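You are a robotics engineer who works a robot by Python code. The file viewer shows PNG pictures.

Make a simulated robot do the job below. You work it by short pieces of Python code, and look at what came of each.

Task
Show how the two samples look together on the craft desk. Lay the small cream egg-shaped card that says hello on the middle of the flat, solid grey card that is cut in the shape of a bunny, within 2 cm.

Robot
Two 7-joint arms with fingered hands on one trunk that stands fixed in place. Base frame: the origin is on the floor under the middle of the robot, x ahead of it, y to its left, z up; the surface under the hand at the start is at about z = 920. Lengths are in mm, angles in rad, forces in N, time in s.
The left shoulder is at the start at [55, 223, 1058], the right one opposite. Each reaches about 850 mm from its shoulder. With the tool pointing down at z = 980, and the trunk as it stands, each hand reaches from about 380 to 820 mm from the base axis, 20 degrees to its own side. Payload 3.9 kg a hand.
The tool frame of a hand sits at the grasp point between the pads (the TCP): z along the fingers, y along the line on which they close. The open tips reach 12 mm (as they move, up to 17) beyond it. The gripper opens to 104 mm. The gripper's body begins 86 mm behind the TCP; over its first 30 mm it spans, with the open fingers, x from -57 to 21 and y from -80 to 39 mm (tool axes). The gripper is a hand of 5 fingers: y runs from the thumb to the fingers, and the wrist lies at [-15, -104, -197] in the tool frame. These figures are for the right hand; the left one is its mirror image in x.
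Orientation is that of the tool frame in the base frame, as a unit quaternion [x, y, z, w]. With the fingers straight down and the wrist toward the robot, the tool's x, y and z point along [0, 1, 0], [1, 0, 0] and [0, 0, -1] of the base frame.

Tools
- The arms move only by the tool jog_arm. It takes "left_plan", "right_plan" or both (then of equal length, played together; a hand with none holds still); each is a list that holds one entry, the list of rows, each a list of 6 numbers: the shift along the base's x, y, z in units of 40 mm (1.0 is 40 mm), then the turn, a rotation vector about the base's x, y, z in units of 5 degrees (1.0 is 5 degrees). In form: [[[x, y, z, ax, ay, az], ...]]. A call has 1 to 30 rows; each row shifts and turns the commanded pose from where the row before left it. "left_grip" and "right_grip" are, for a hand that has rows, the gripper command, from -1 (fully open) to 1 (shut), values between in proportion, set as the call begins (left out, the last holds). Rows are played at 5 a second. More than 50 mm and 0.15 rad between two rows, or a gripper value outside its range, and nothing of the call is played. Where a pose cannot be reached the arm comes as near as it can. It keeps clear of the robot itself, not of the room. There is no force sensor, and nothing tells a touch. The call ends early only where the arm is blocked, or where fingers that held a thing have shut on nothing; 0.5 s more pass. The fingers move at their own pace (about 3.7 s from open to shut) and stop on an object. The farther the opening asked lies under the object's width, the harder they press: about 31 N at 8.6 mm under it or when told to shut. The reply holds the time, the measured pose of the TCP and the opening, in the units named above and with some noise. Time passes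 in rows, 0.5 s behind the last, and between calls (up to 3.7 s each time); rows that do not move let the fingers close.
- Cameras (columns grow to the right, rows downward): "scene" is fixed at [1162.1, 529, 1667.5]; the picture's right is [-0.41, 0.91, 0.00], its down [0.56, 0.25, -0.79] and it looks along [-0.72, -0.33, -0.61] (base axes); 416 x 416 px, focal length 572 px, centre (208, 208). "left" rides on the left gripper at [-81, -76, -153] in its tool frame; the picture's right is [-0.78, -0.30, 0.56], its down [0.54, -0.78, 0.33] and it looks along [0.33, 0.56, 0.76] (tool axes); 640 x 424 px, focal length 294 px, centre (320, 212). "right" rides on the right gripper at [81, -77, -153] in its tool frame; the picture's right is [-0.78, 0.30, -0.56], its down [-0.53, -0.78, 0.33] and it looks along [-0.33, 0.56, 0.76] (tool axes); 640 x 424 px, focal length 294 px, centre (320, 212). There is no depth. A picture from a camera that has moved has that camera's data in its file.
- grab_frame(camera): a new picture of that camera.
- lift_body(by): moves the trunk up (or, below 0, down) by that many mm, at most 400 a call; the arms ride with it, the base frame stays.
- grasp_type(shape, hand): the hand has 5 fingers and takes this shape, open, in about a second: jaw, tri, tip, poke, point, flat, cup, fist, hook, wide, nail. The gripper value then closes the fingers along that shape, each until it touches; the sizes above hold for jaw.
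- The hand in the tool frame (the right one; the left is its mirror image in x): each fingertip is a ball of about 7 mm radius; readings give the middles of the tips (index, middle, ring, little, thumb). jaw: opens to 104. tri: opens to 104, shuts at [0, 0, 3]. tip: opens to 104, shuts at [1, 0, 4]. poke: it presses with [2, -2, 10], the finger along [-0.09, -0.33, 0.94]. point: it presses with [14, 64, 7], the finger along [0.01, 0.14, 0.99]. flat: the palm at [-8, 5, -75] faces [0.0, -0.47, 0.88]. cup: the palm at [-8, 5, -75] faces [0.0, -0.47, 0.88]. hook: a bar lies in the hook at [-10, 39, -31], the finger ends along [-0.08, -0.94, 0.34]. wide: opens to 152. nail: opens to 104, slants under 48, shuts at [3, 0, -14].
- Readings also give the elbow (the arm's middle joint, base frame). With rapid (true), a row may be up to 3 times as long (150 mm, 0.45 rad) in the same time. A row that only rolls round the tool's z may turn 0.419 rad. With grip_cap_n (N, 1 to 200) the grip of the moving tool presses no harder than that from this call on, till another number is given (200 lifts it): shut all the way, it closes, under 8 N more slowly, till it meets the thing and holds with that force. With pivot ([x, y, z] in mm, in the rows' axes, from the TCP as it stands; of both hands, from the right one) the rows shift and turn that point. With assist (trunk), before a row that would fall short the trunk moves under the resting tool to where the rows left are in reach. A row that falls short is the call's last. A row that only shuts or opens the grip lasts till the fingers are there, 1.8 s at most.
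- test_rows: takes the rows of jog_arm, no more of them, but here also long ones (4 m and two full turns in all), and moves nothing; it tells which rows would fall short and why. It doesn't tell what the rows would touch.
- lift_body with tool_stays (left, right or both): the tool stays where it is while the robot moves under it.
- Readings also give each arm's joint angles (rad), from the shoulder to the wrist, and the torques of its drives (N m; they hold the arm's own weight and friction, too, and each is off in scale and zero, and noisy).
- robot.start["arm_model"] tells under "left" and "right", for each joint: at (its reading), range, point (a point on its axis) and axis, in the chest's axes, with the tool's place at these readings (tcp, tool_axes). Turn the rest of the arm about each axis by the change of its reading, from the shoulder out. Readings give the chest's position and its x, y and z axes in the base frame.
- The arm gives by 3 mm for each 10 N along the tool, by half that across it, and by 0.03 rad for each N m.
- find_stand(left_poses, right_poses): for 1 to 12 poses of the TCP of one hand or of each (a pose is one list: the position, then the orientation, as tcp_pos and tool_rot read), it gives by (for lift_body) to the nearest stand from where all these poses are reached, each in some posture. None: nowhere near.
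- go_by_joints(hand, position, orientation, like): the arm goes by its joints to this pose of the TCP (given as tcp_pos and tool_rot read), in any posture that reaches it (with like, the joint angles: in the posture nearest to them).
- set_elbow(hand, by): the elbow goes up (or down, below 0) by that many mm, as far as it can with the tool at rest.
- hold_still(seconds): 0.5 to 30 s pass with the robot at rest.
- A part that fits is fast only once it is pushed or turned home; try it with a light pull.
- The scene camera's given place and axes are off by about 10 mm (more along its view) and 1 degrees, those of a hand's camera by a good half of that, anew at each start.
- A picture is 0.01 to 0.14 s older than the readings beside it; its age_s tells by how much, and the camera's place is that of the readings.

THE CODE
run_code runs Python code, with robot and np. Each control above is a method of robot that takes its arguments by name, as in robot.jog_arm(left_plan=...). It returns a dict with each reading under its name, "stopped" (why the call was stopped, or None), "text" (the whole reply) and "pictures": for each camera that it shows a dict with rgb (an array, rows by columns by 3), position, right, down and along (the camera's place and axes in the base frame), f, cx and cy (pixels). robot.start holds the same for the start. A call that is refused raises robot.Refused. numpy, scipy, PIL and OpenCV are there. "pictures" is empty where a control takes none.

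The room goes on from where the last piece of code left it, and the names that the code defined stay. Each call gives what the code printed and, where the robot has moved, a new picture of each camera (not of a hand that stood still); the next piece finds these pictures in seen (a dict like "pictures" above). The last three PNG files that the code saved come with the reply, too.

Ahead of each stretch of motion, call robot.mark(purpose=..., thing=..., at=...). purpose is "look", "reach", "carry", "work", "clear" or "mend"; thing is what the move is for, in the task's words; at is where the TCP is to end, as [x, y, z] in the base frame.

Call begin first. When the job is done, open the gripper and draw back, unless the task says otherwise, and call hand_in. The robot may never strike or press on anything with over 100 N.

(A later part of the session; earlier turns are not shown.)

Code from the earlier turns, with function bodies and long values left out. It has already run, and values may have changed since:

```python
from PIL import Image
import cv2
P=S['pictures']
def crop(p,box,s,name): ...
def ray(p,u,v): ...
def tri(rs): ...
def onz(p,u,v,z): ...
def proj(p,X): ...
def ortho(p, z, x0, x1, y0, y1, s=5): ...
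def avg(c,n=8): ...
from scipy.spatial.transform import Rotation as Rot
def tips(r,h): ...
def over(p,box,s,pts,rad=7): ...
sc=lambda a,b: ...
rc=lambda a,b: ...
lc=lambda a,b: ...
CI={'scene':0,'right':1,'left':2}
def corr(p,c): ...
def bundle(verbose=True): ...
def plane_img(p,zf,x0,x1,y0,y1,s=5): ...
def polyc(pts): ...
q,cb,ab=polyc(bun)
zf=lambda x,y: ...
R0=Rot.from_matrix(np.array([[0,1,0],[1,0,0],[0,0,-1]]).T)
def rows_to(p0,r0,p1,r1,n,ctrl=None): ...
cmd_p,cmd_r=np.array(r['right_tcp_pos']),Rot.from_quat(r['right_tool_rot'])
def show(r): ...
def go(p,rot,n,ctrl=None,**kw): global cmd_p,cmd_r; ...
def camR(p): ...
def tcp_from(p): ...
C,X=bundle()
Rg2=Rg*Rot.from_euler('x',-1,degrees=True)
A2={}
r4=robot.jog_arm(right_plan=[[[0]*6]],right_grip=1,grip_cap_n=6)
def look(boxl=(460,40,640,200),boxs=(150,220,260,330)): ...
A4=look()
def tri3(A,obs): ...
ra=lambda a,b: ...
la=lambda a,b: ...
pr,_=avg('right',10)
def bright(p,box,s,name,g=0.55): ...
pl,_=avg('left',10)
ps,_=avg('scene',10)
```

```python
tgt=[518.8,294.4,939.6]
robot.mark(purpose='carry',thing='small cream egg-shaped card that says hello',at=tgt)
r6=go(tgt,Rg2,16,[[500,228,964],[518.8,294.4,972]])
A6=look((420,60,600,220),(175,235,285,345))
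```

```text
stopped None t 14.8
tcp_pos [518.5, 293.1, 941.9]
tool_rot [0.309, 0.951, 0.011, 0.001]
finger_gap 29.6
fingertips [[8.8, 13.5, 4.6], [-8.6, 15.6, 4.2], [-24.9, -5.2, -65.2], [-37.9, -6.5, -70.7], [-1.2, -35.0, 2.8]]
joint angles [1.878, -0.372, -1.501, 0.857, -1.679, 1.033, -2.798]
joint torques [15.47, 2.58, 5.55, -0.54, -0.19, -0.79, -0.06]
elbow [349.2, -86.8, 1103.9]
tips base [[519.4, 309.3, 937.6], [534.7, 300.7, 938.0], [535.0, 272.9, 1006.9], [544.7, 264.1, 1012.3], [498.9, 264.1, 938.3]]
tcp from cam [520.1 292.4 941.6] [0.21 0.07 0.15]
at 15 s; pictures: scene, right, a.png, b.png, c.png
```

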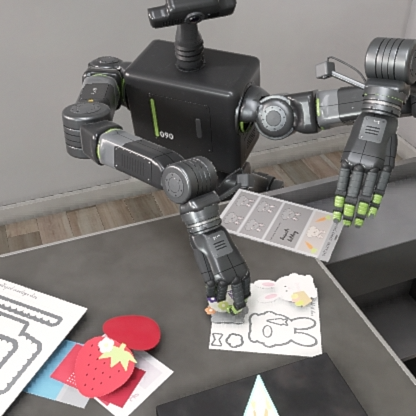

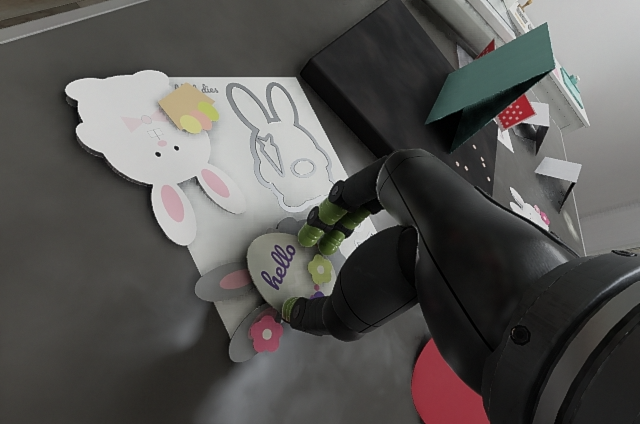

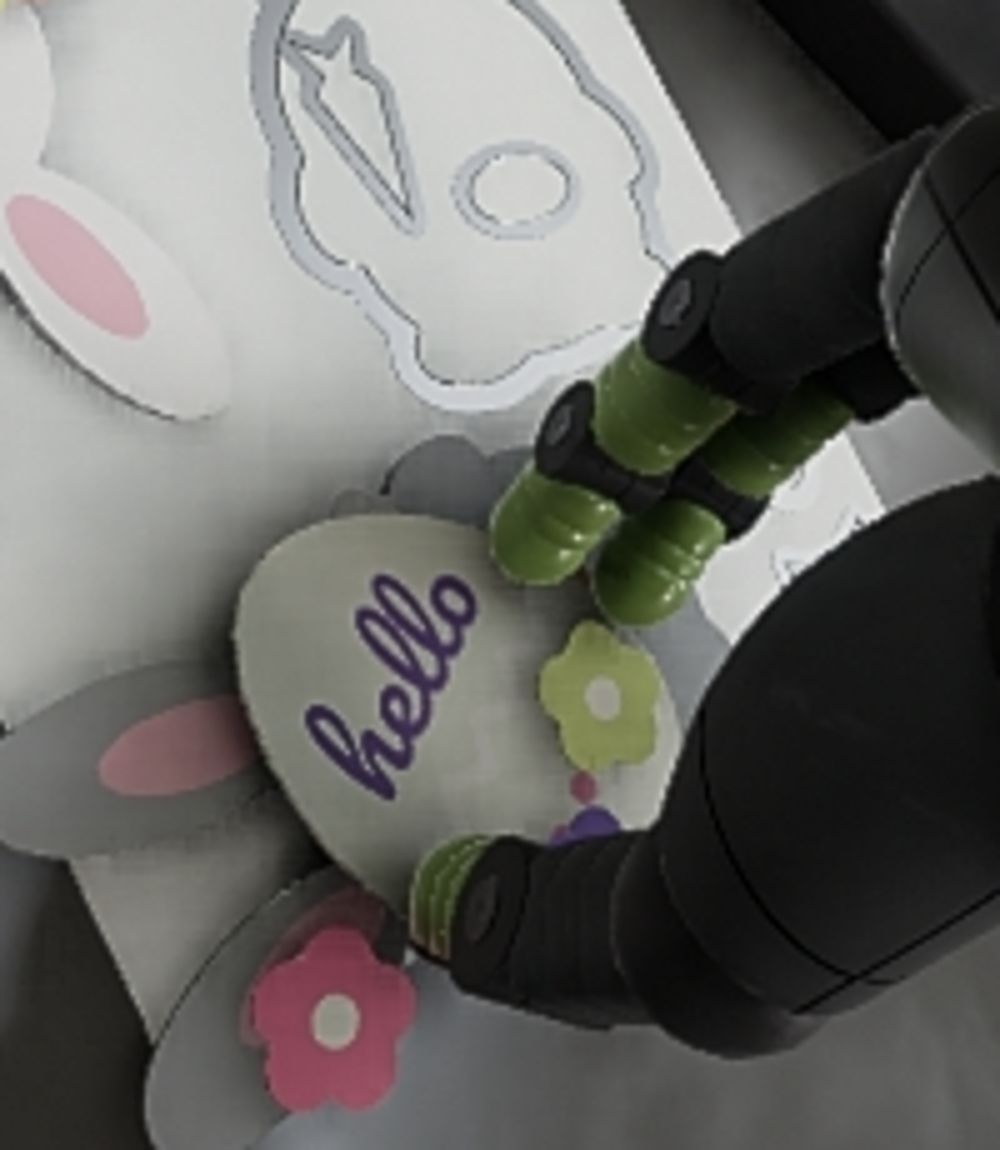

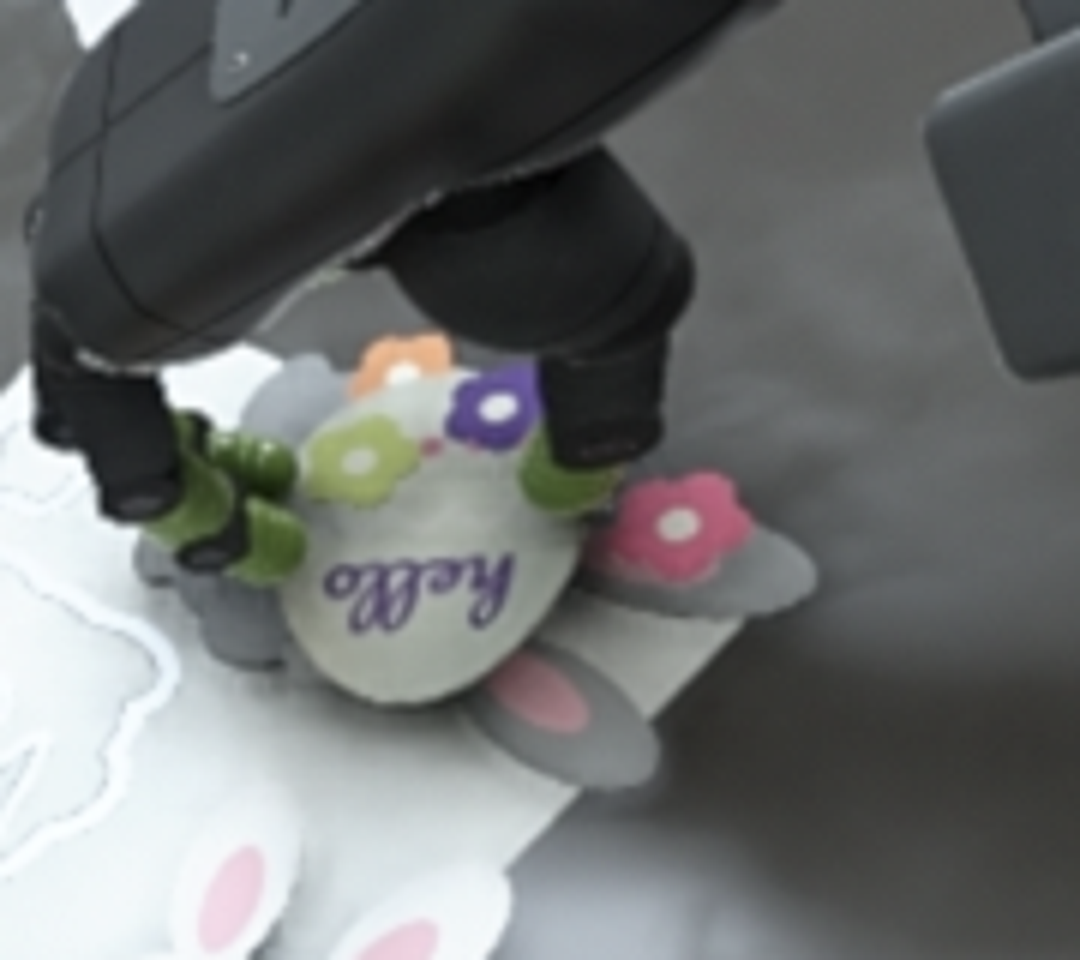

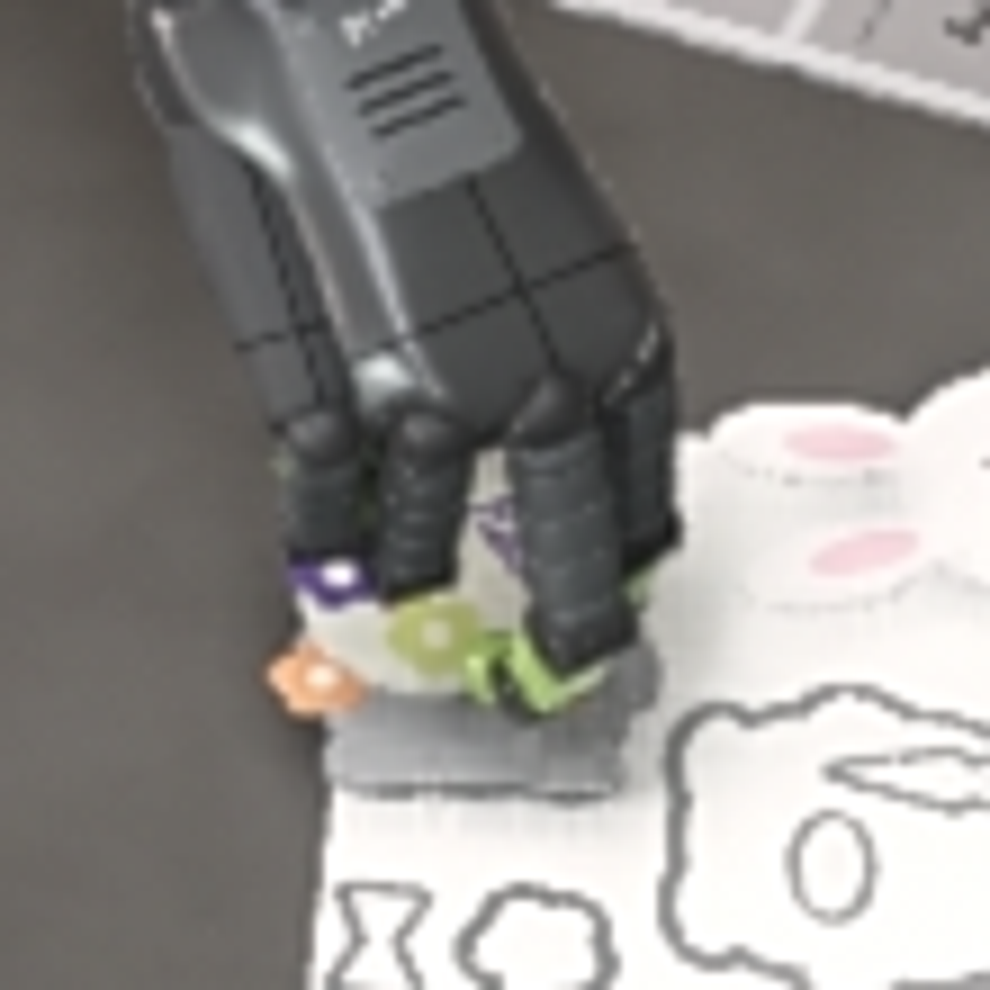

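```python
tgt=[518.5,295.2,937.8]
robot.mark(purpose='carry',thing='small cream egg-shaped card that says hello',at=tgt)
r7=go(tgt,Rg2,2)
robot.mark(purpose='clear',thing='small cream egg-shaped card that says hello',at=tgt)
r8=robot.jog_arm(right_plan=[[[0]*6]],right_grip=1-2*80/104);show(r8)
A8=look((420,60,600,220),(175,235,285,345))
```

```text
stopped None t 15.7
tcp_pos [517.2, 292.3, 938.6]
tool_rot [0.308, 0.951, 0.01, 0.001]
finger_gap 29.6
fingertips [[8.8, 13.5, 4.6], [-8.6, 15.6, 4.2], [-24.9, -5.2, -65.2], [-37.9, -6.5, -70.7], [-1.2, -35.0, 2.8]]
joint angles [1.876, -0.372, -1.506, 0.864, -1.684, 1.031, -2.791]
joint torques [15.64, 3.64, 5.47, -0.24, -0.34, -0.79, -0.01]
elbow [350.0, -85.4, 1104.6]
tips base [[518.0, 308.5, 934.3], [533.3, 300.0, 934.7], [533.8, 272.3, 1003.6], [543.5, 263.5, 1009.0], [497.7, 263.3, 935.1]]
stopped None t 16.7
tcp_pos [516.7, 292.8, 938.3]
tool_rot [0.309, 0.951, 0.01, 0.001]
finger_gap 81.9
fingertips [[8.9, 46.4, 4.3], [-9.0, 47.5, 4.0], [-24.9, -6.6, -55.9], [-36.5, -8.2, -62.0], [-0.6, -47.6, 2.0]]
joint angles [1.876, -0.37, -1.506, 0.866, -1.684, 1.031, -2.789]
joint torques [16.42, 3.54, 5.69, -0.29, -0.28, -0.78, -0.03]
elbow [352.4, -86.6, 1103.3]
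tips base [[536.8, 335.6, 935.0], [551.9, 326.0, 935.2], [532.5, 271.8, 994.0], [540.9, 263.6, 1000.0], [489.2, 254.0, 935.4]]
tcp from cam [518.  293.5 938.3] [0.24 0.04 0.1 ]
at 17 s; pictures: scene, right, a.png, b.png, c.png
```

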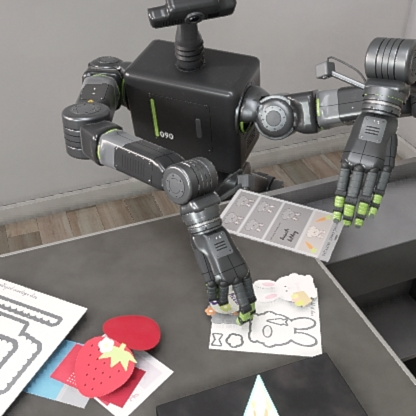

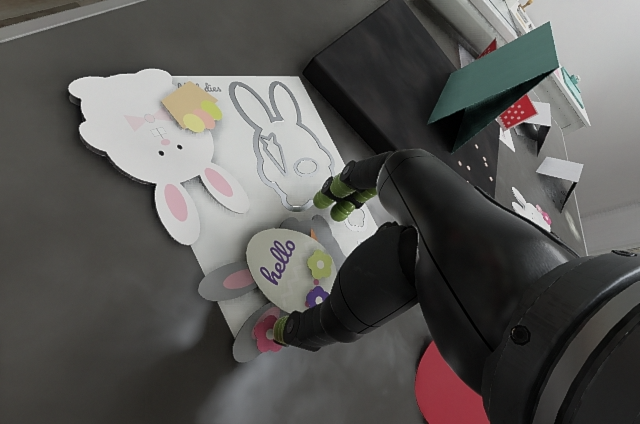

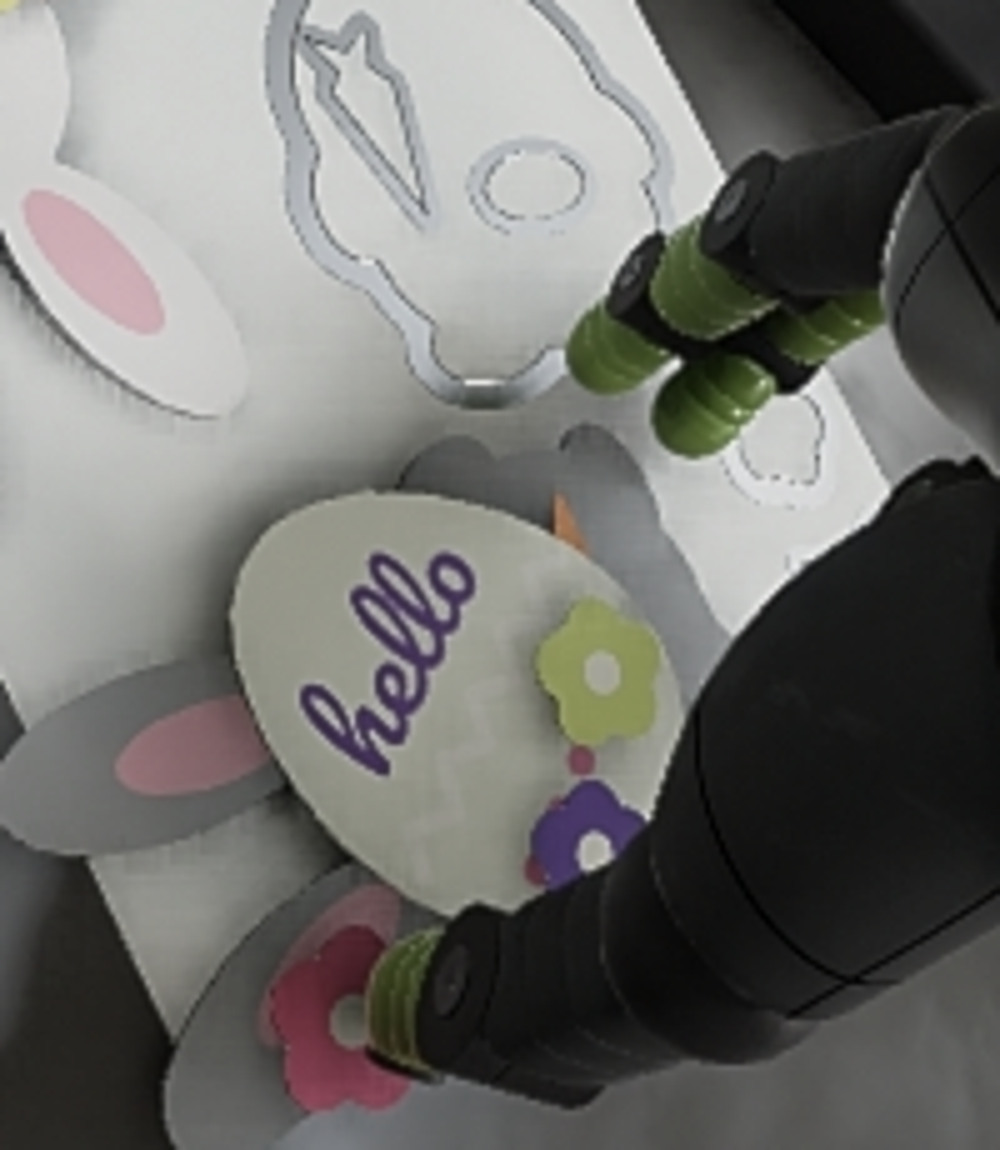

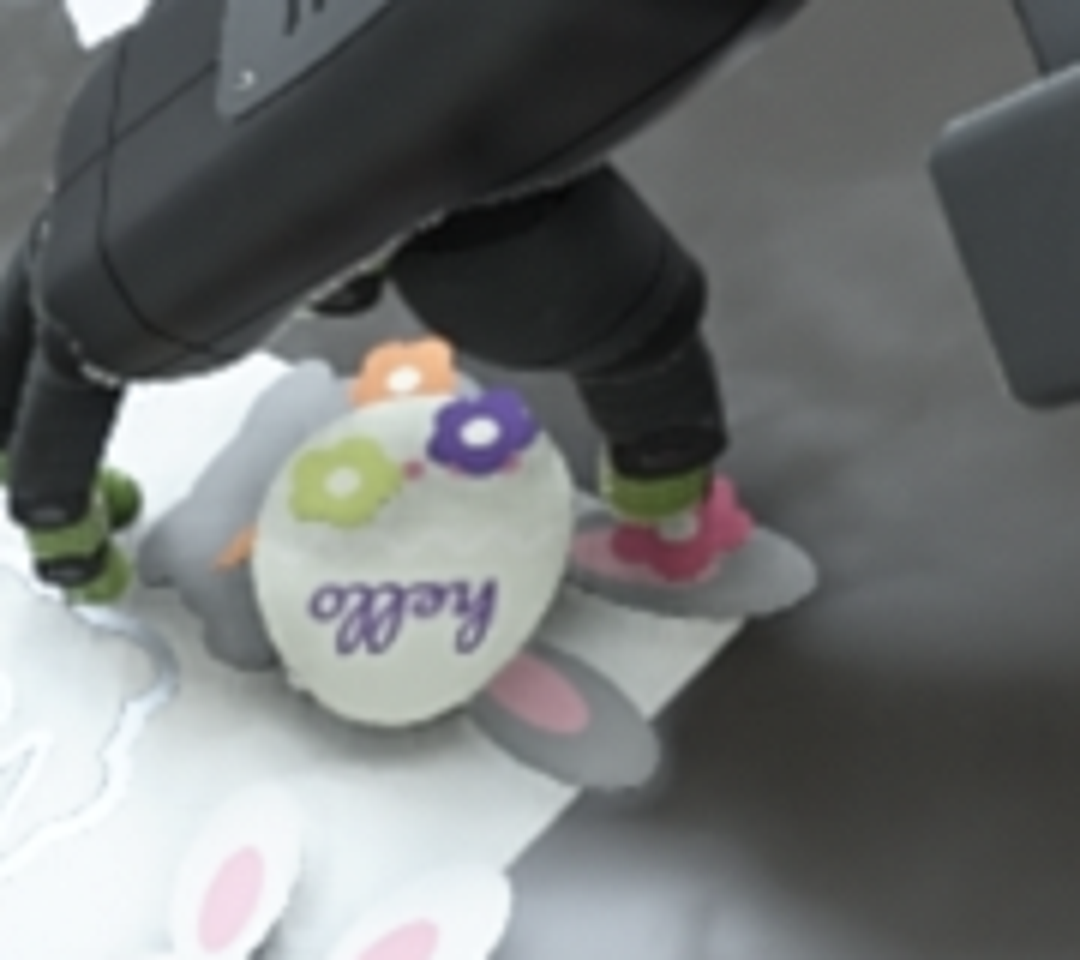

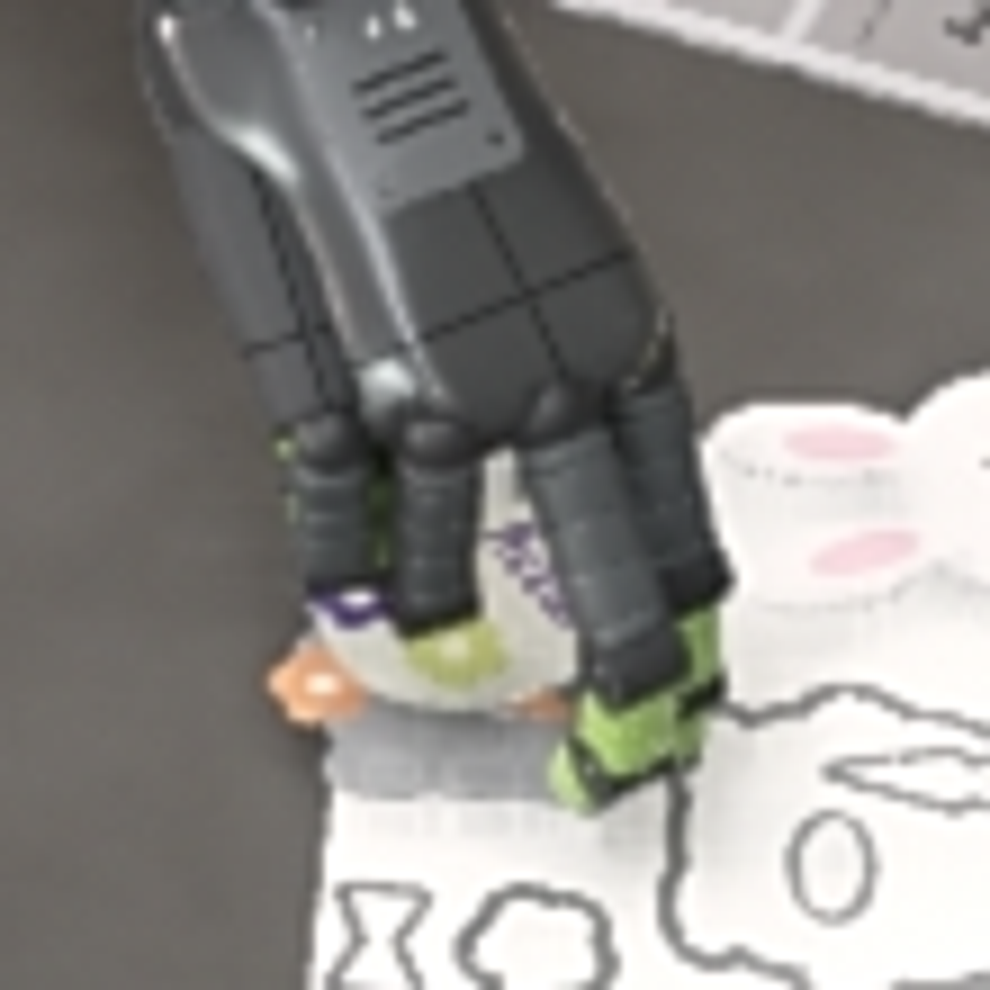

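```python
tgt=[470,190,1060]
robot.mark(purpose='clear',thing='small cream egg-shaped card that says hello',at=tgt)
r9=go(tgt,Rot.from_euler('z',40,degrees=True)*R0,10,[[518.5,295.2,1030]],right_grip=-1)
A9={c:avg(c,4)[0] for c in P}
for c,n in zip(['scene','right','left'],'abc'):
    im=ortho(corr(A9[c],C[CI[c]]),928.5,430,590,200,380,5)
    cv2.polylines(im,[np.array([((380-y-.4)*5,(590-x-.6)*5) for x,y in q],'int32')],True,(0,160,255),1)
    cc=(int((380-cb[1]-.4)*5),int((590-cb[0]-.6)*5)); cv2.circle(im,cc,100,(0,160,0),1); cv2.drawMarker(im,cc,(0,160,0),cv2.MARKER_CROSS,16)
    Image.fromarray(im).save(n+'.png')
```

```text
stopped None t 19.1
tcp_pos [469.5, 188.8, 1062.4]
tool_rot [0.419, 0.908, -0.001, -0.003]
finger_gap 97.1
fingertips [[9.0, 58.9, 2.8], [-7.6, 59.4, 3.7], [-24.9, -6.6, -55.9], [-36.5, -8.2, -62.0], [-0.1, -58.6, 0.3]]
joint angles [2.196, -0.047, -1.484, 1.351, -1.567, 1.248, -2.351]
joint torques [14.95, 4.53, 6.02, -2.92, -0.42, -0.53, -0.07]
elbow [345.4, -188.1, 1204.5]
tips base [[508.5, 233.9, 1059.4], [519.6, 221.6, 1058.4], [481.0, 165.5, 1118.2], [487.3, 155.7, 1124.3], [425.0, 150.7, 1062.4]]
at 21 s; pictures: scene, right, a.png, b.png, c.png
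```

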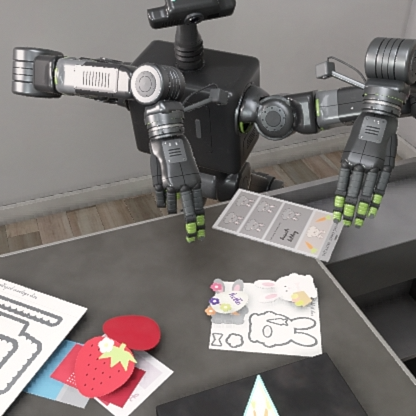

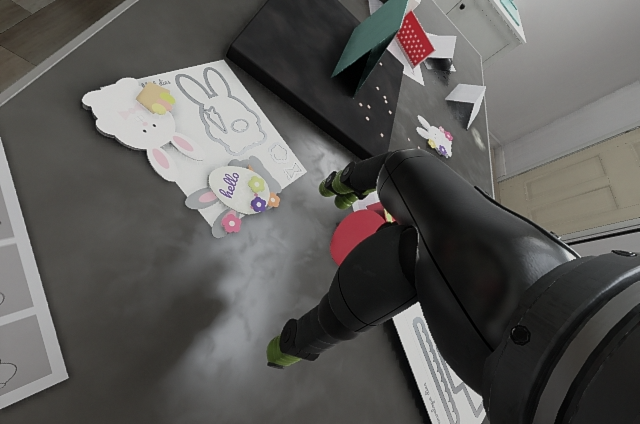

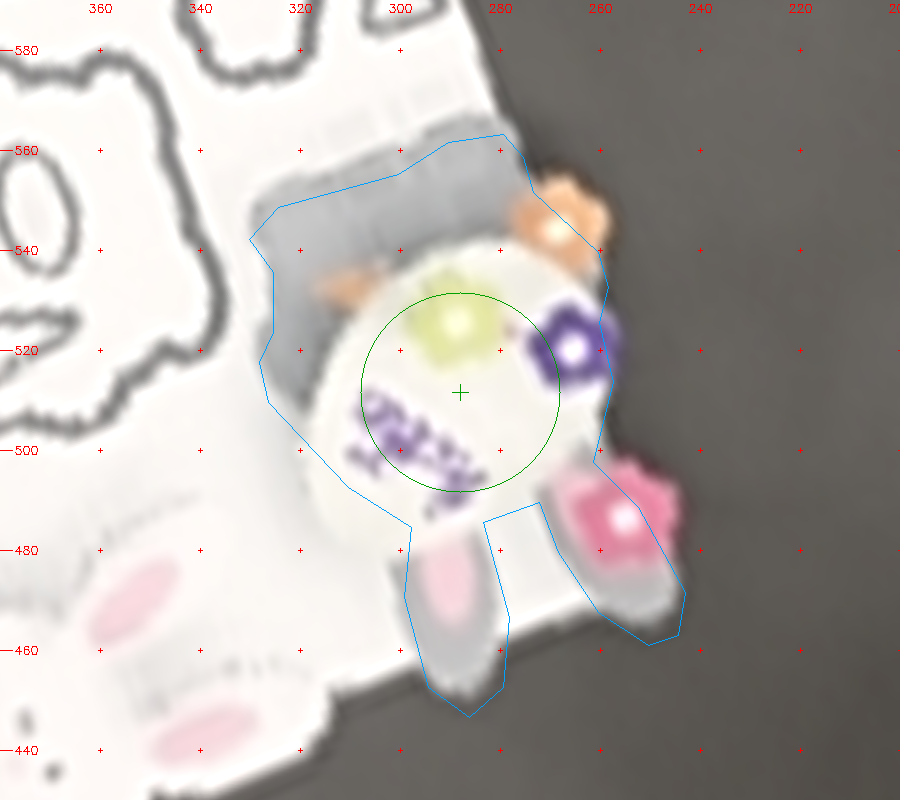

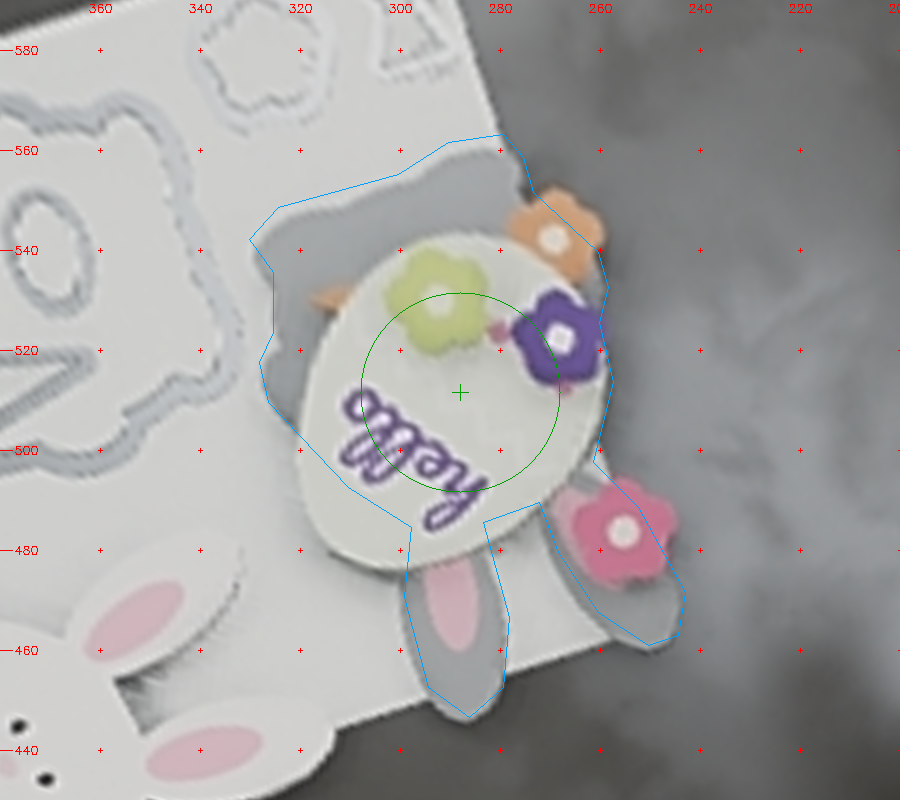

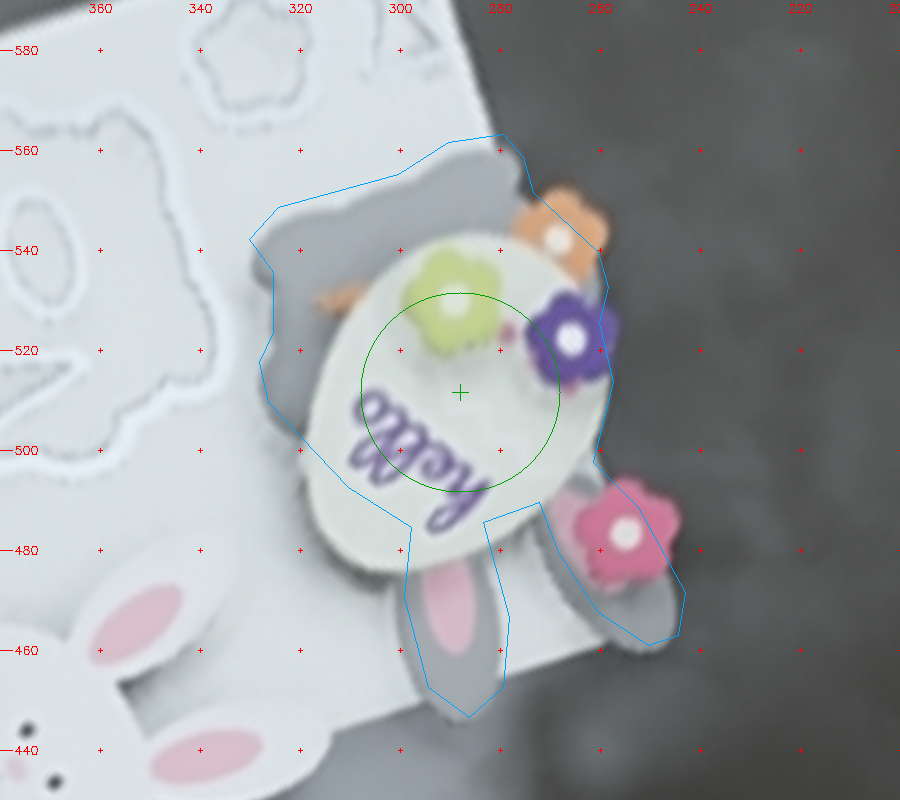

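Request:
hand_in()

```text
Handed in.
```

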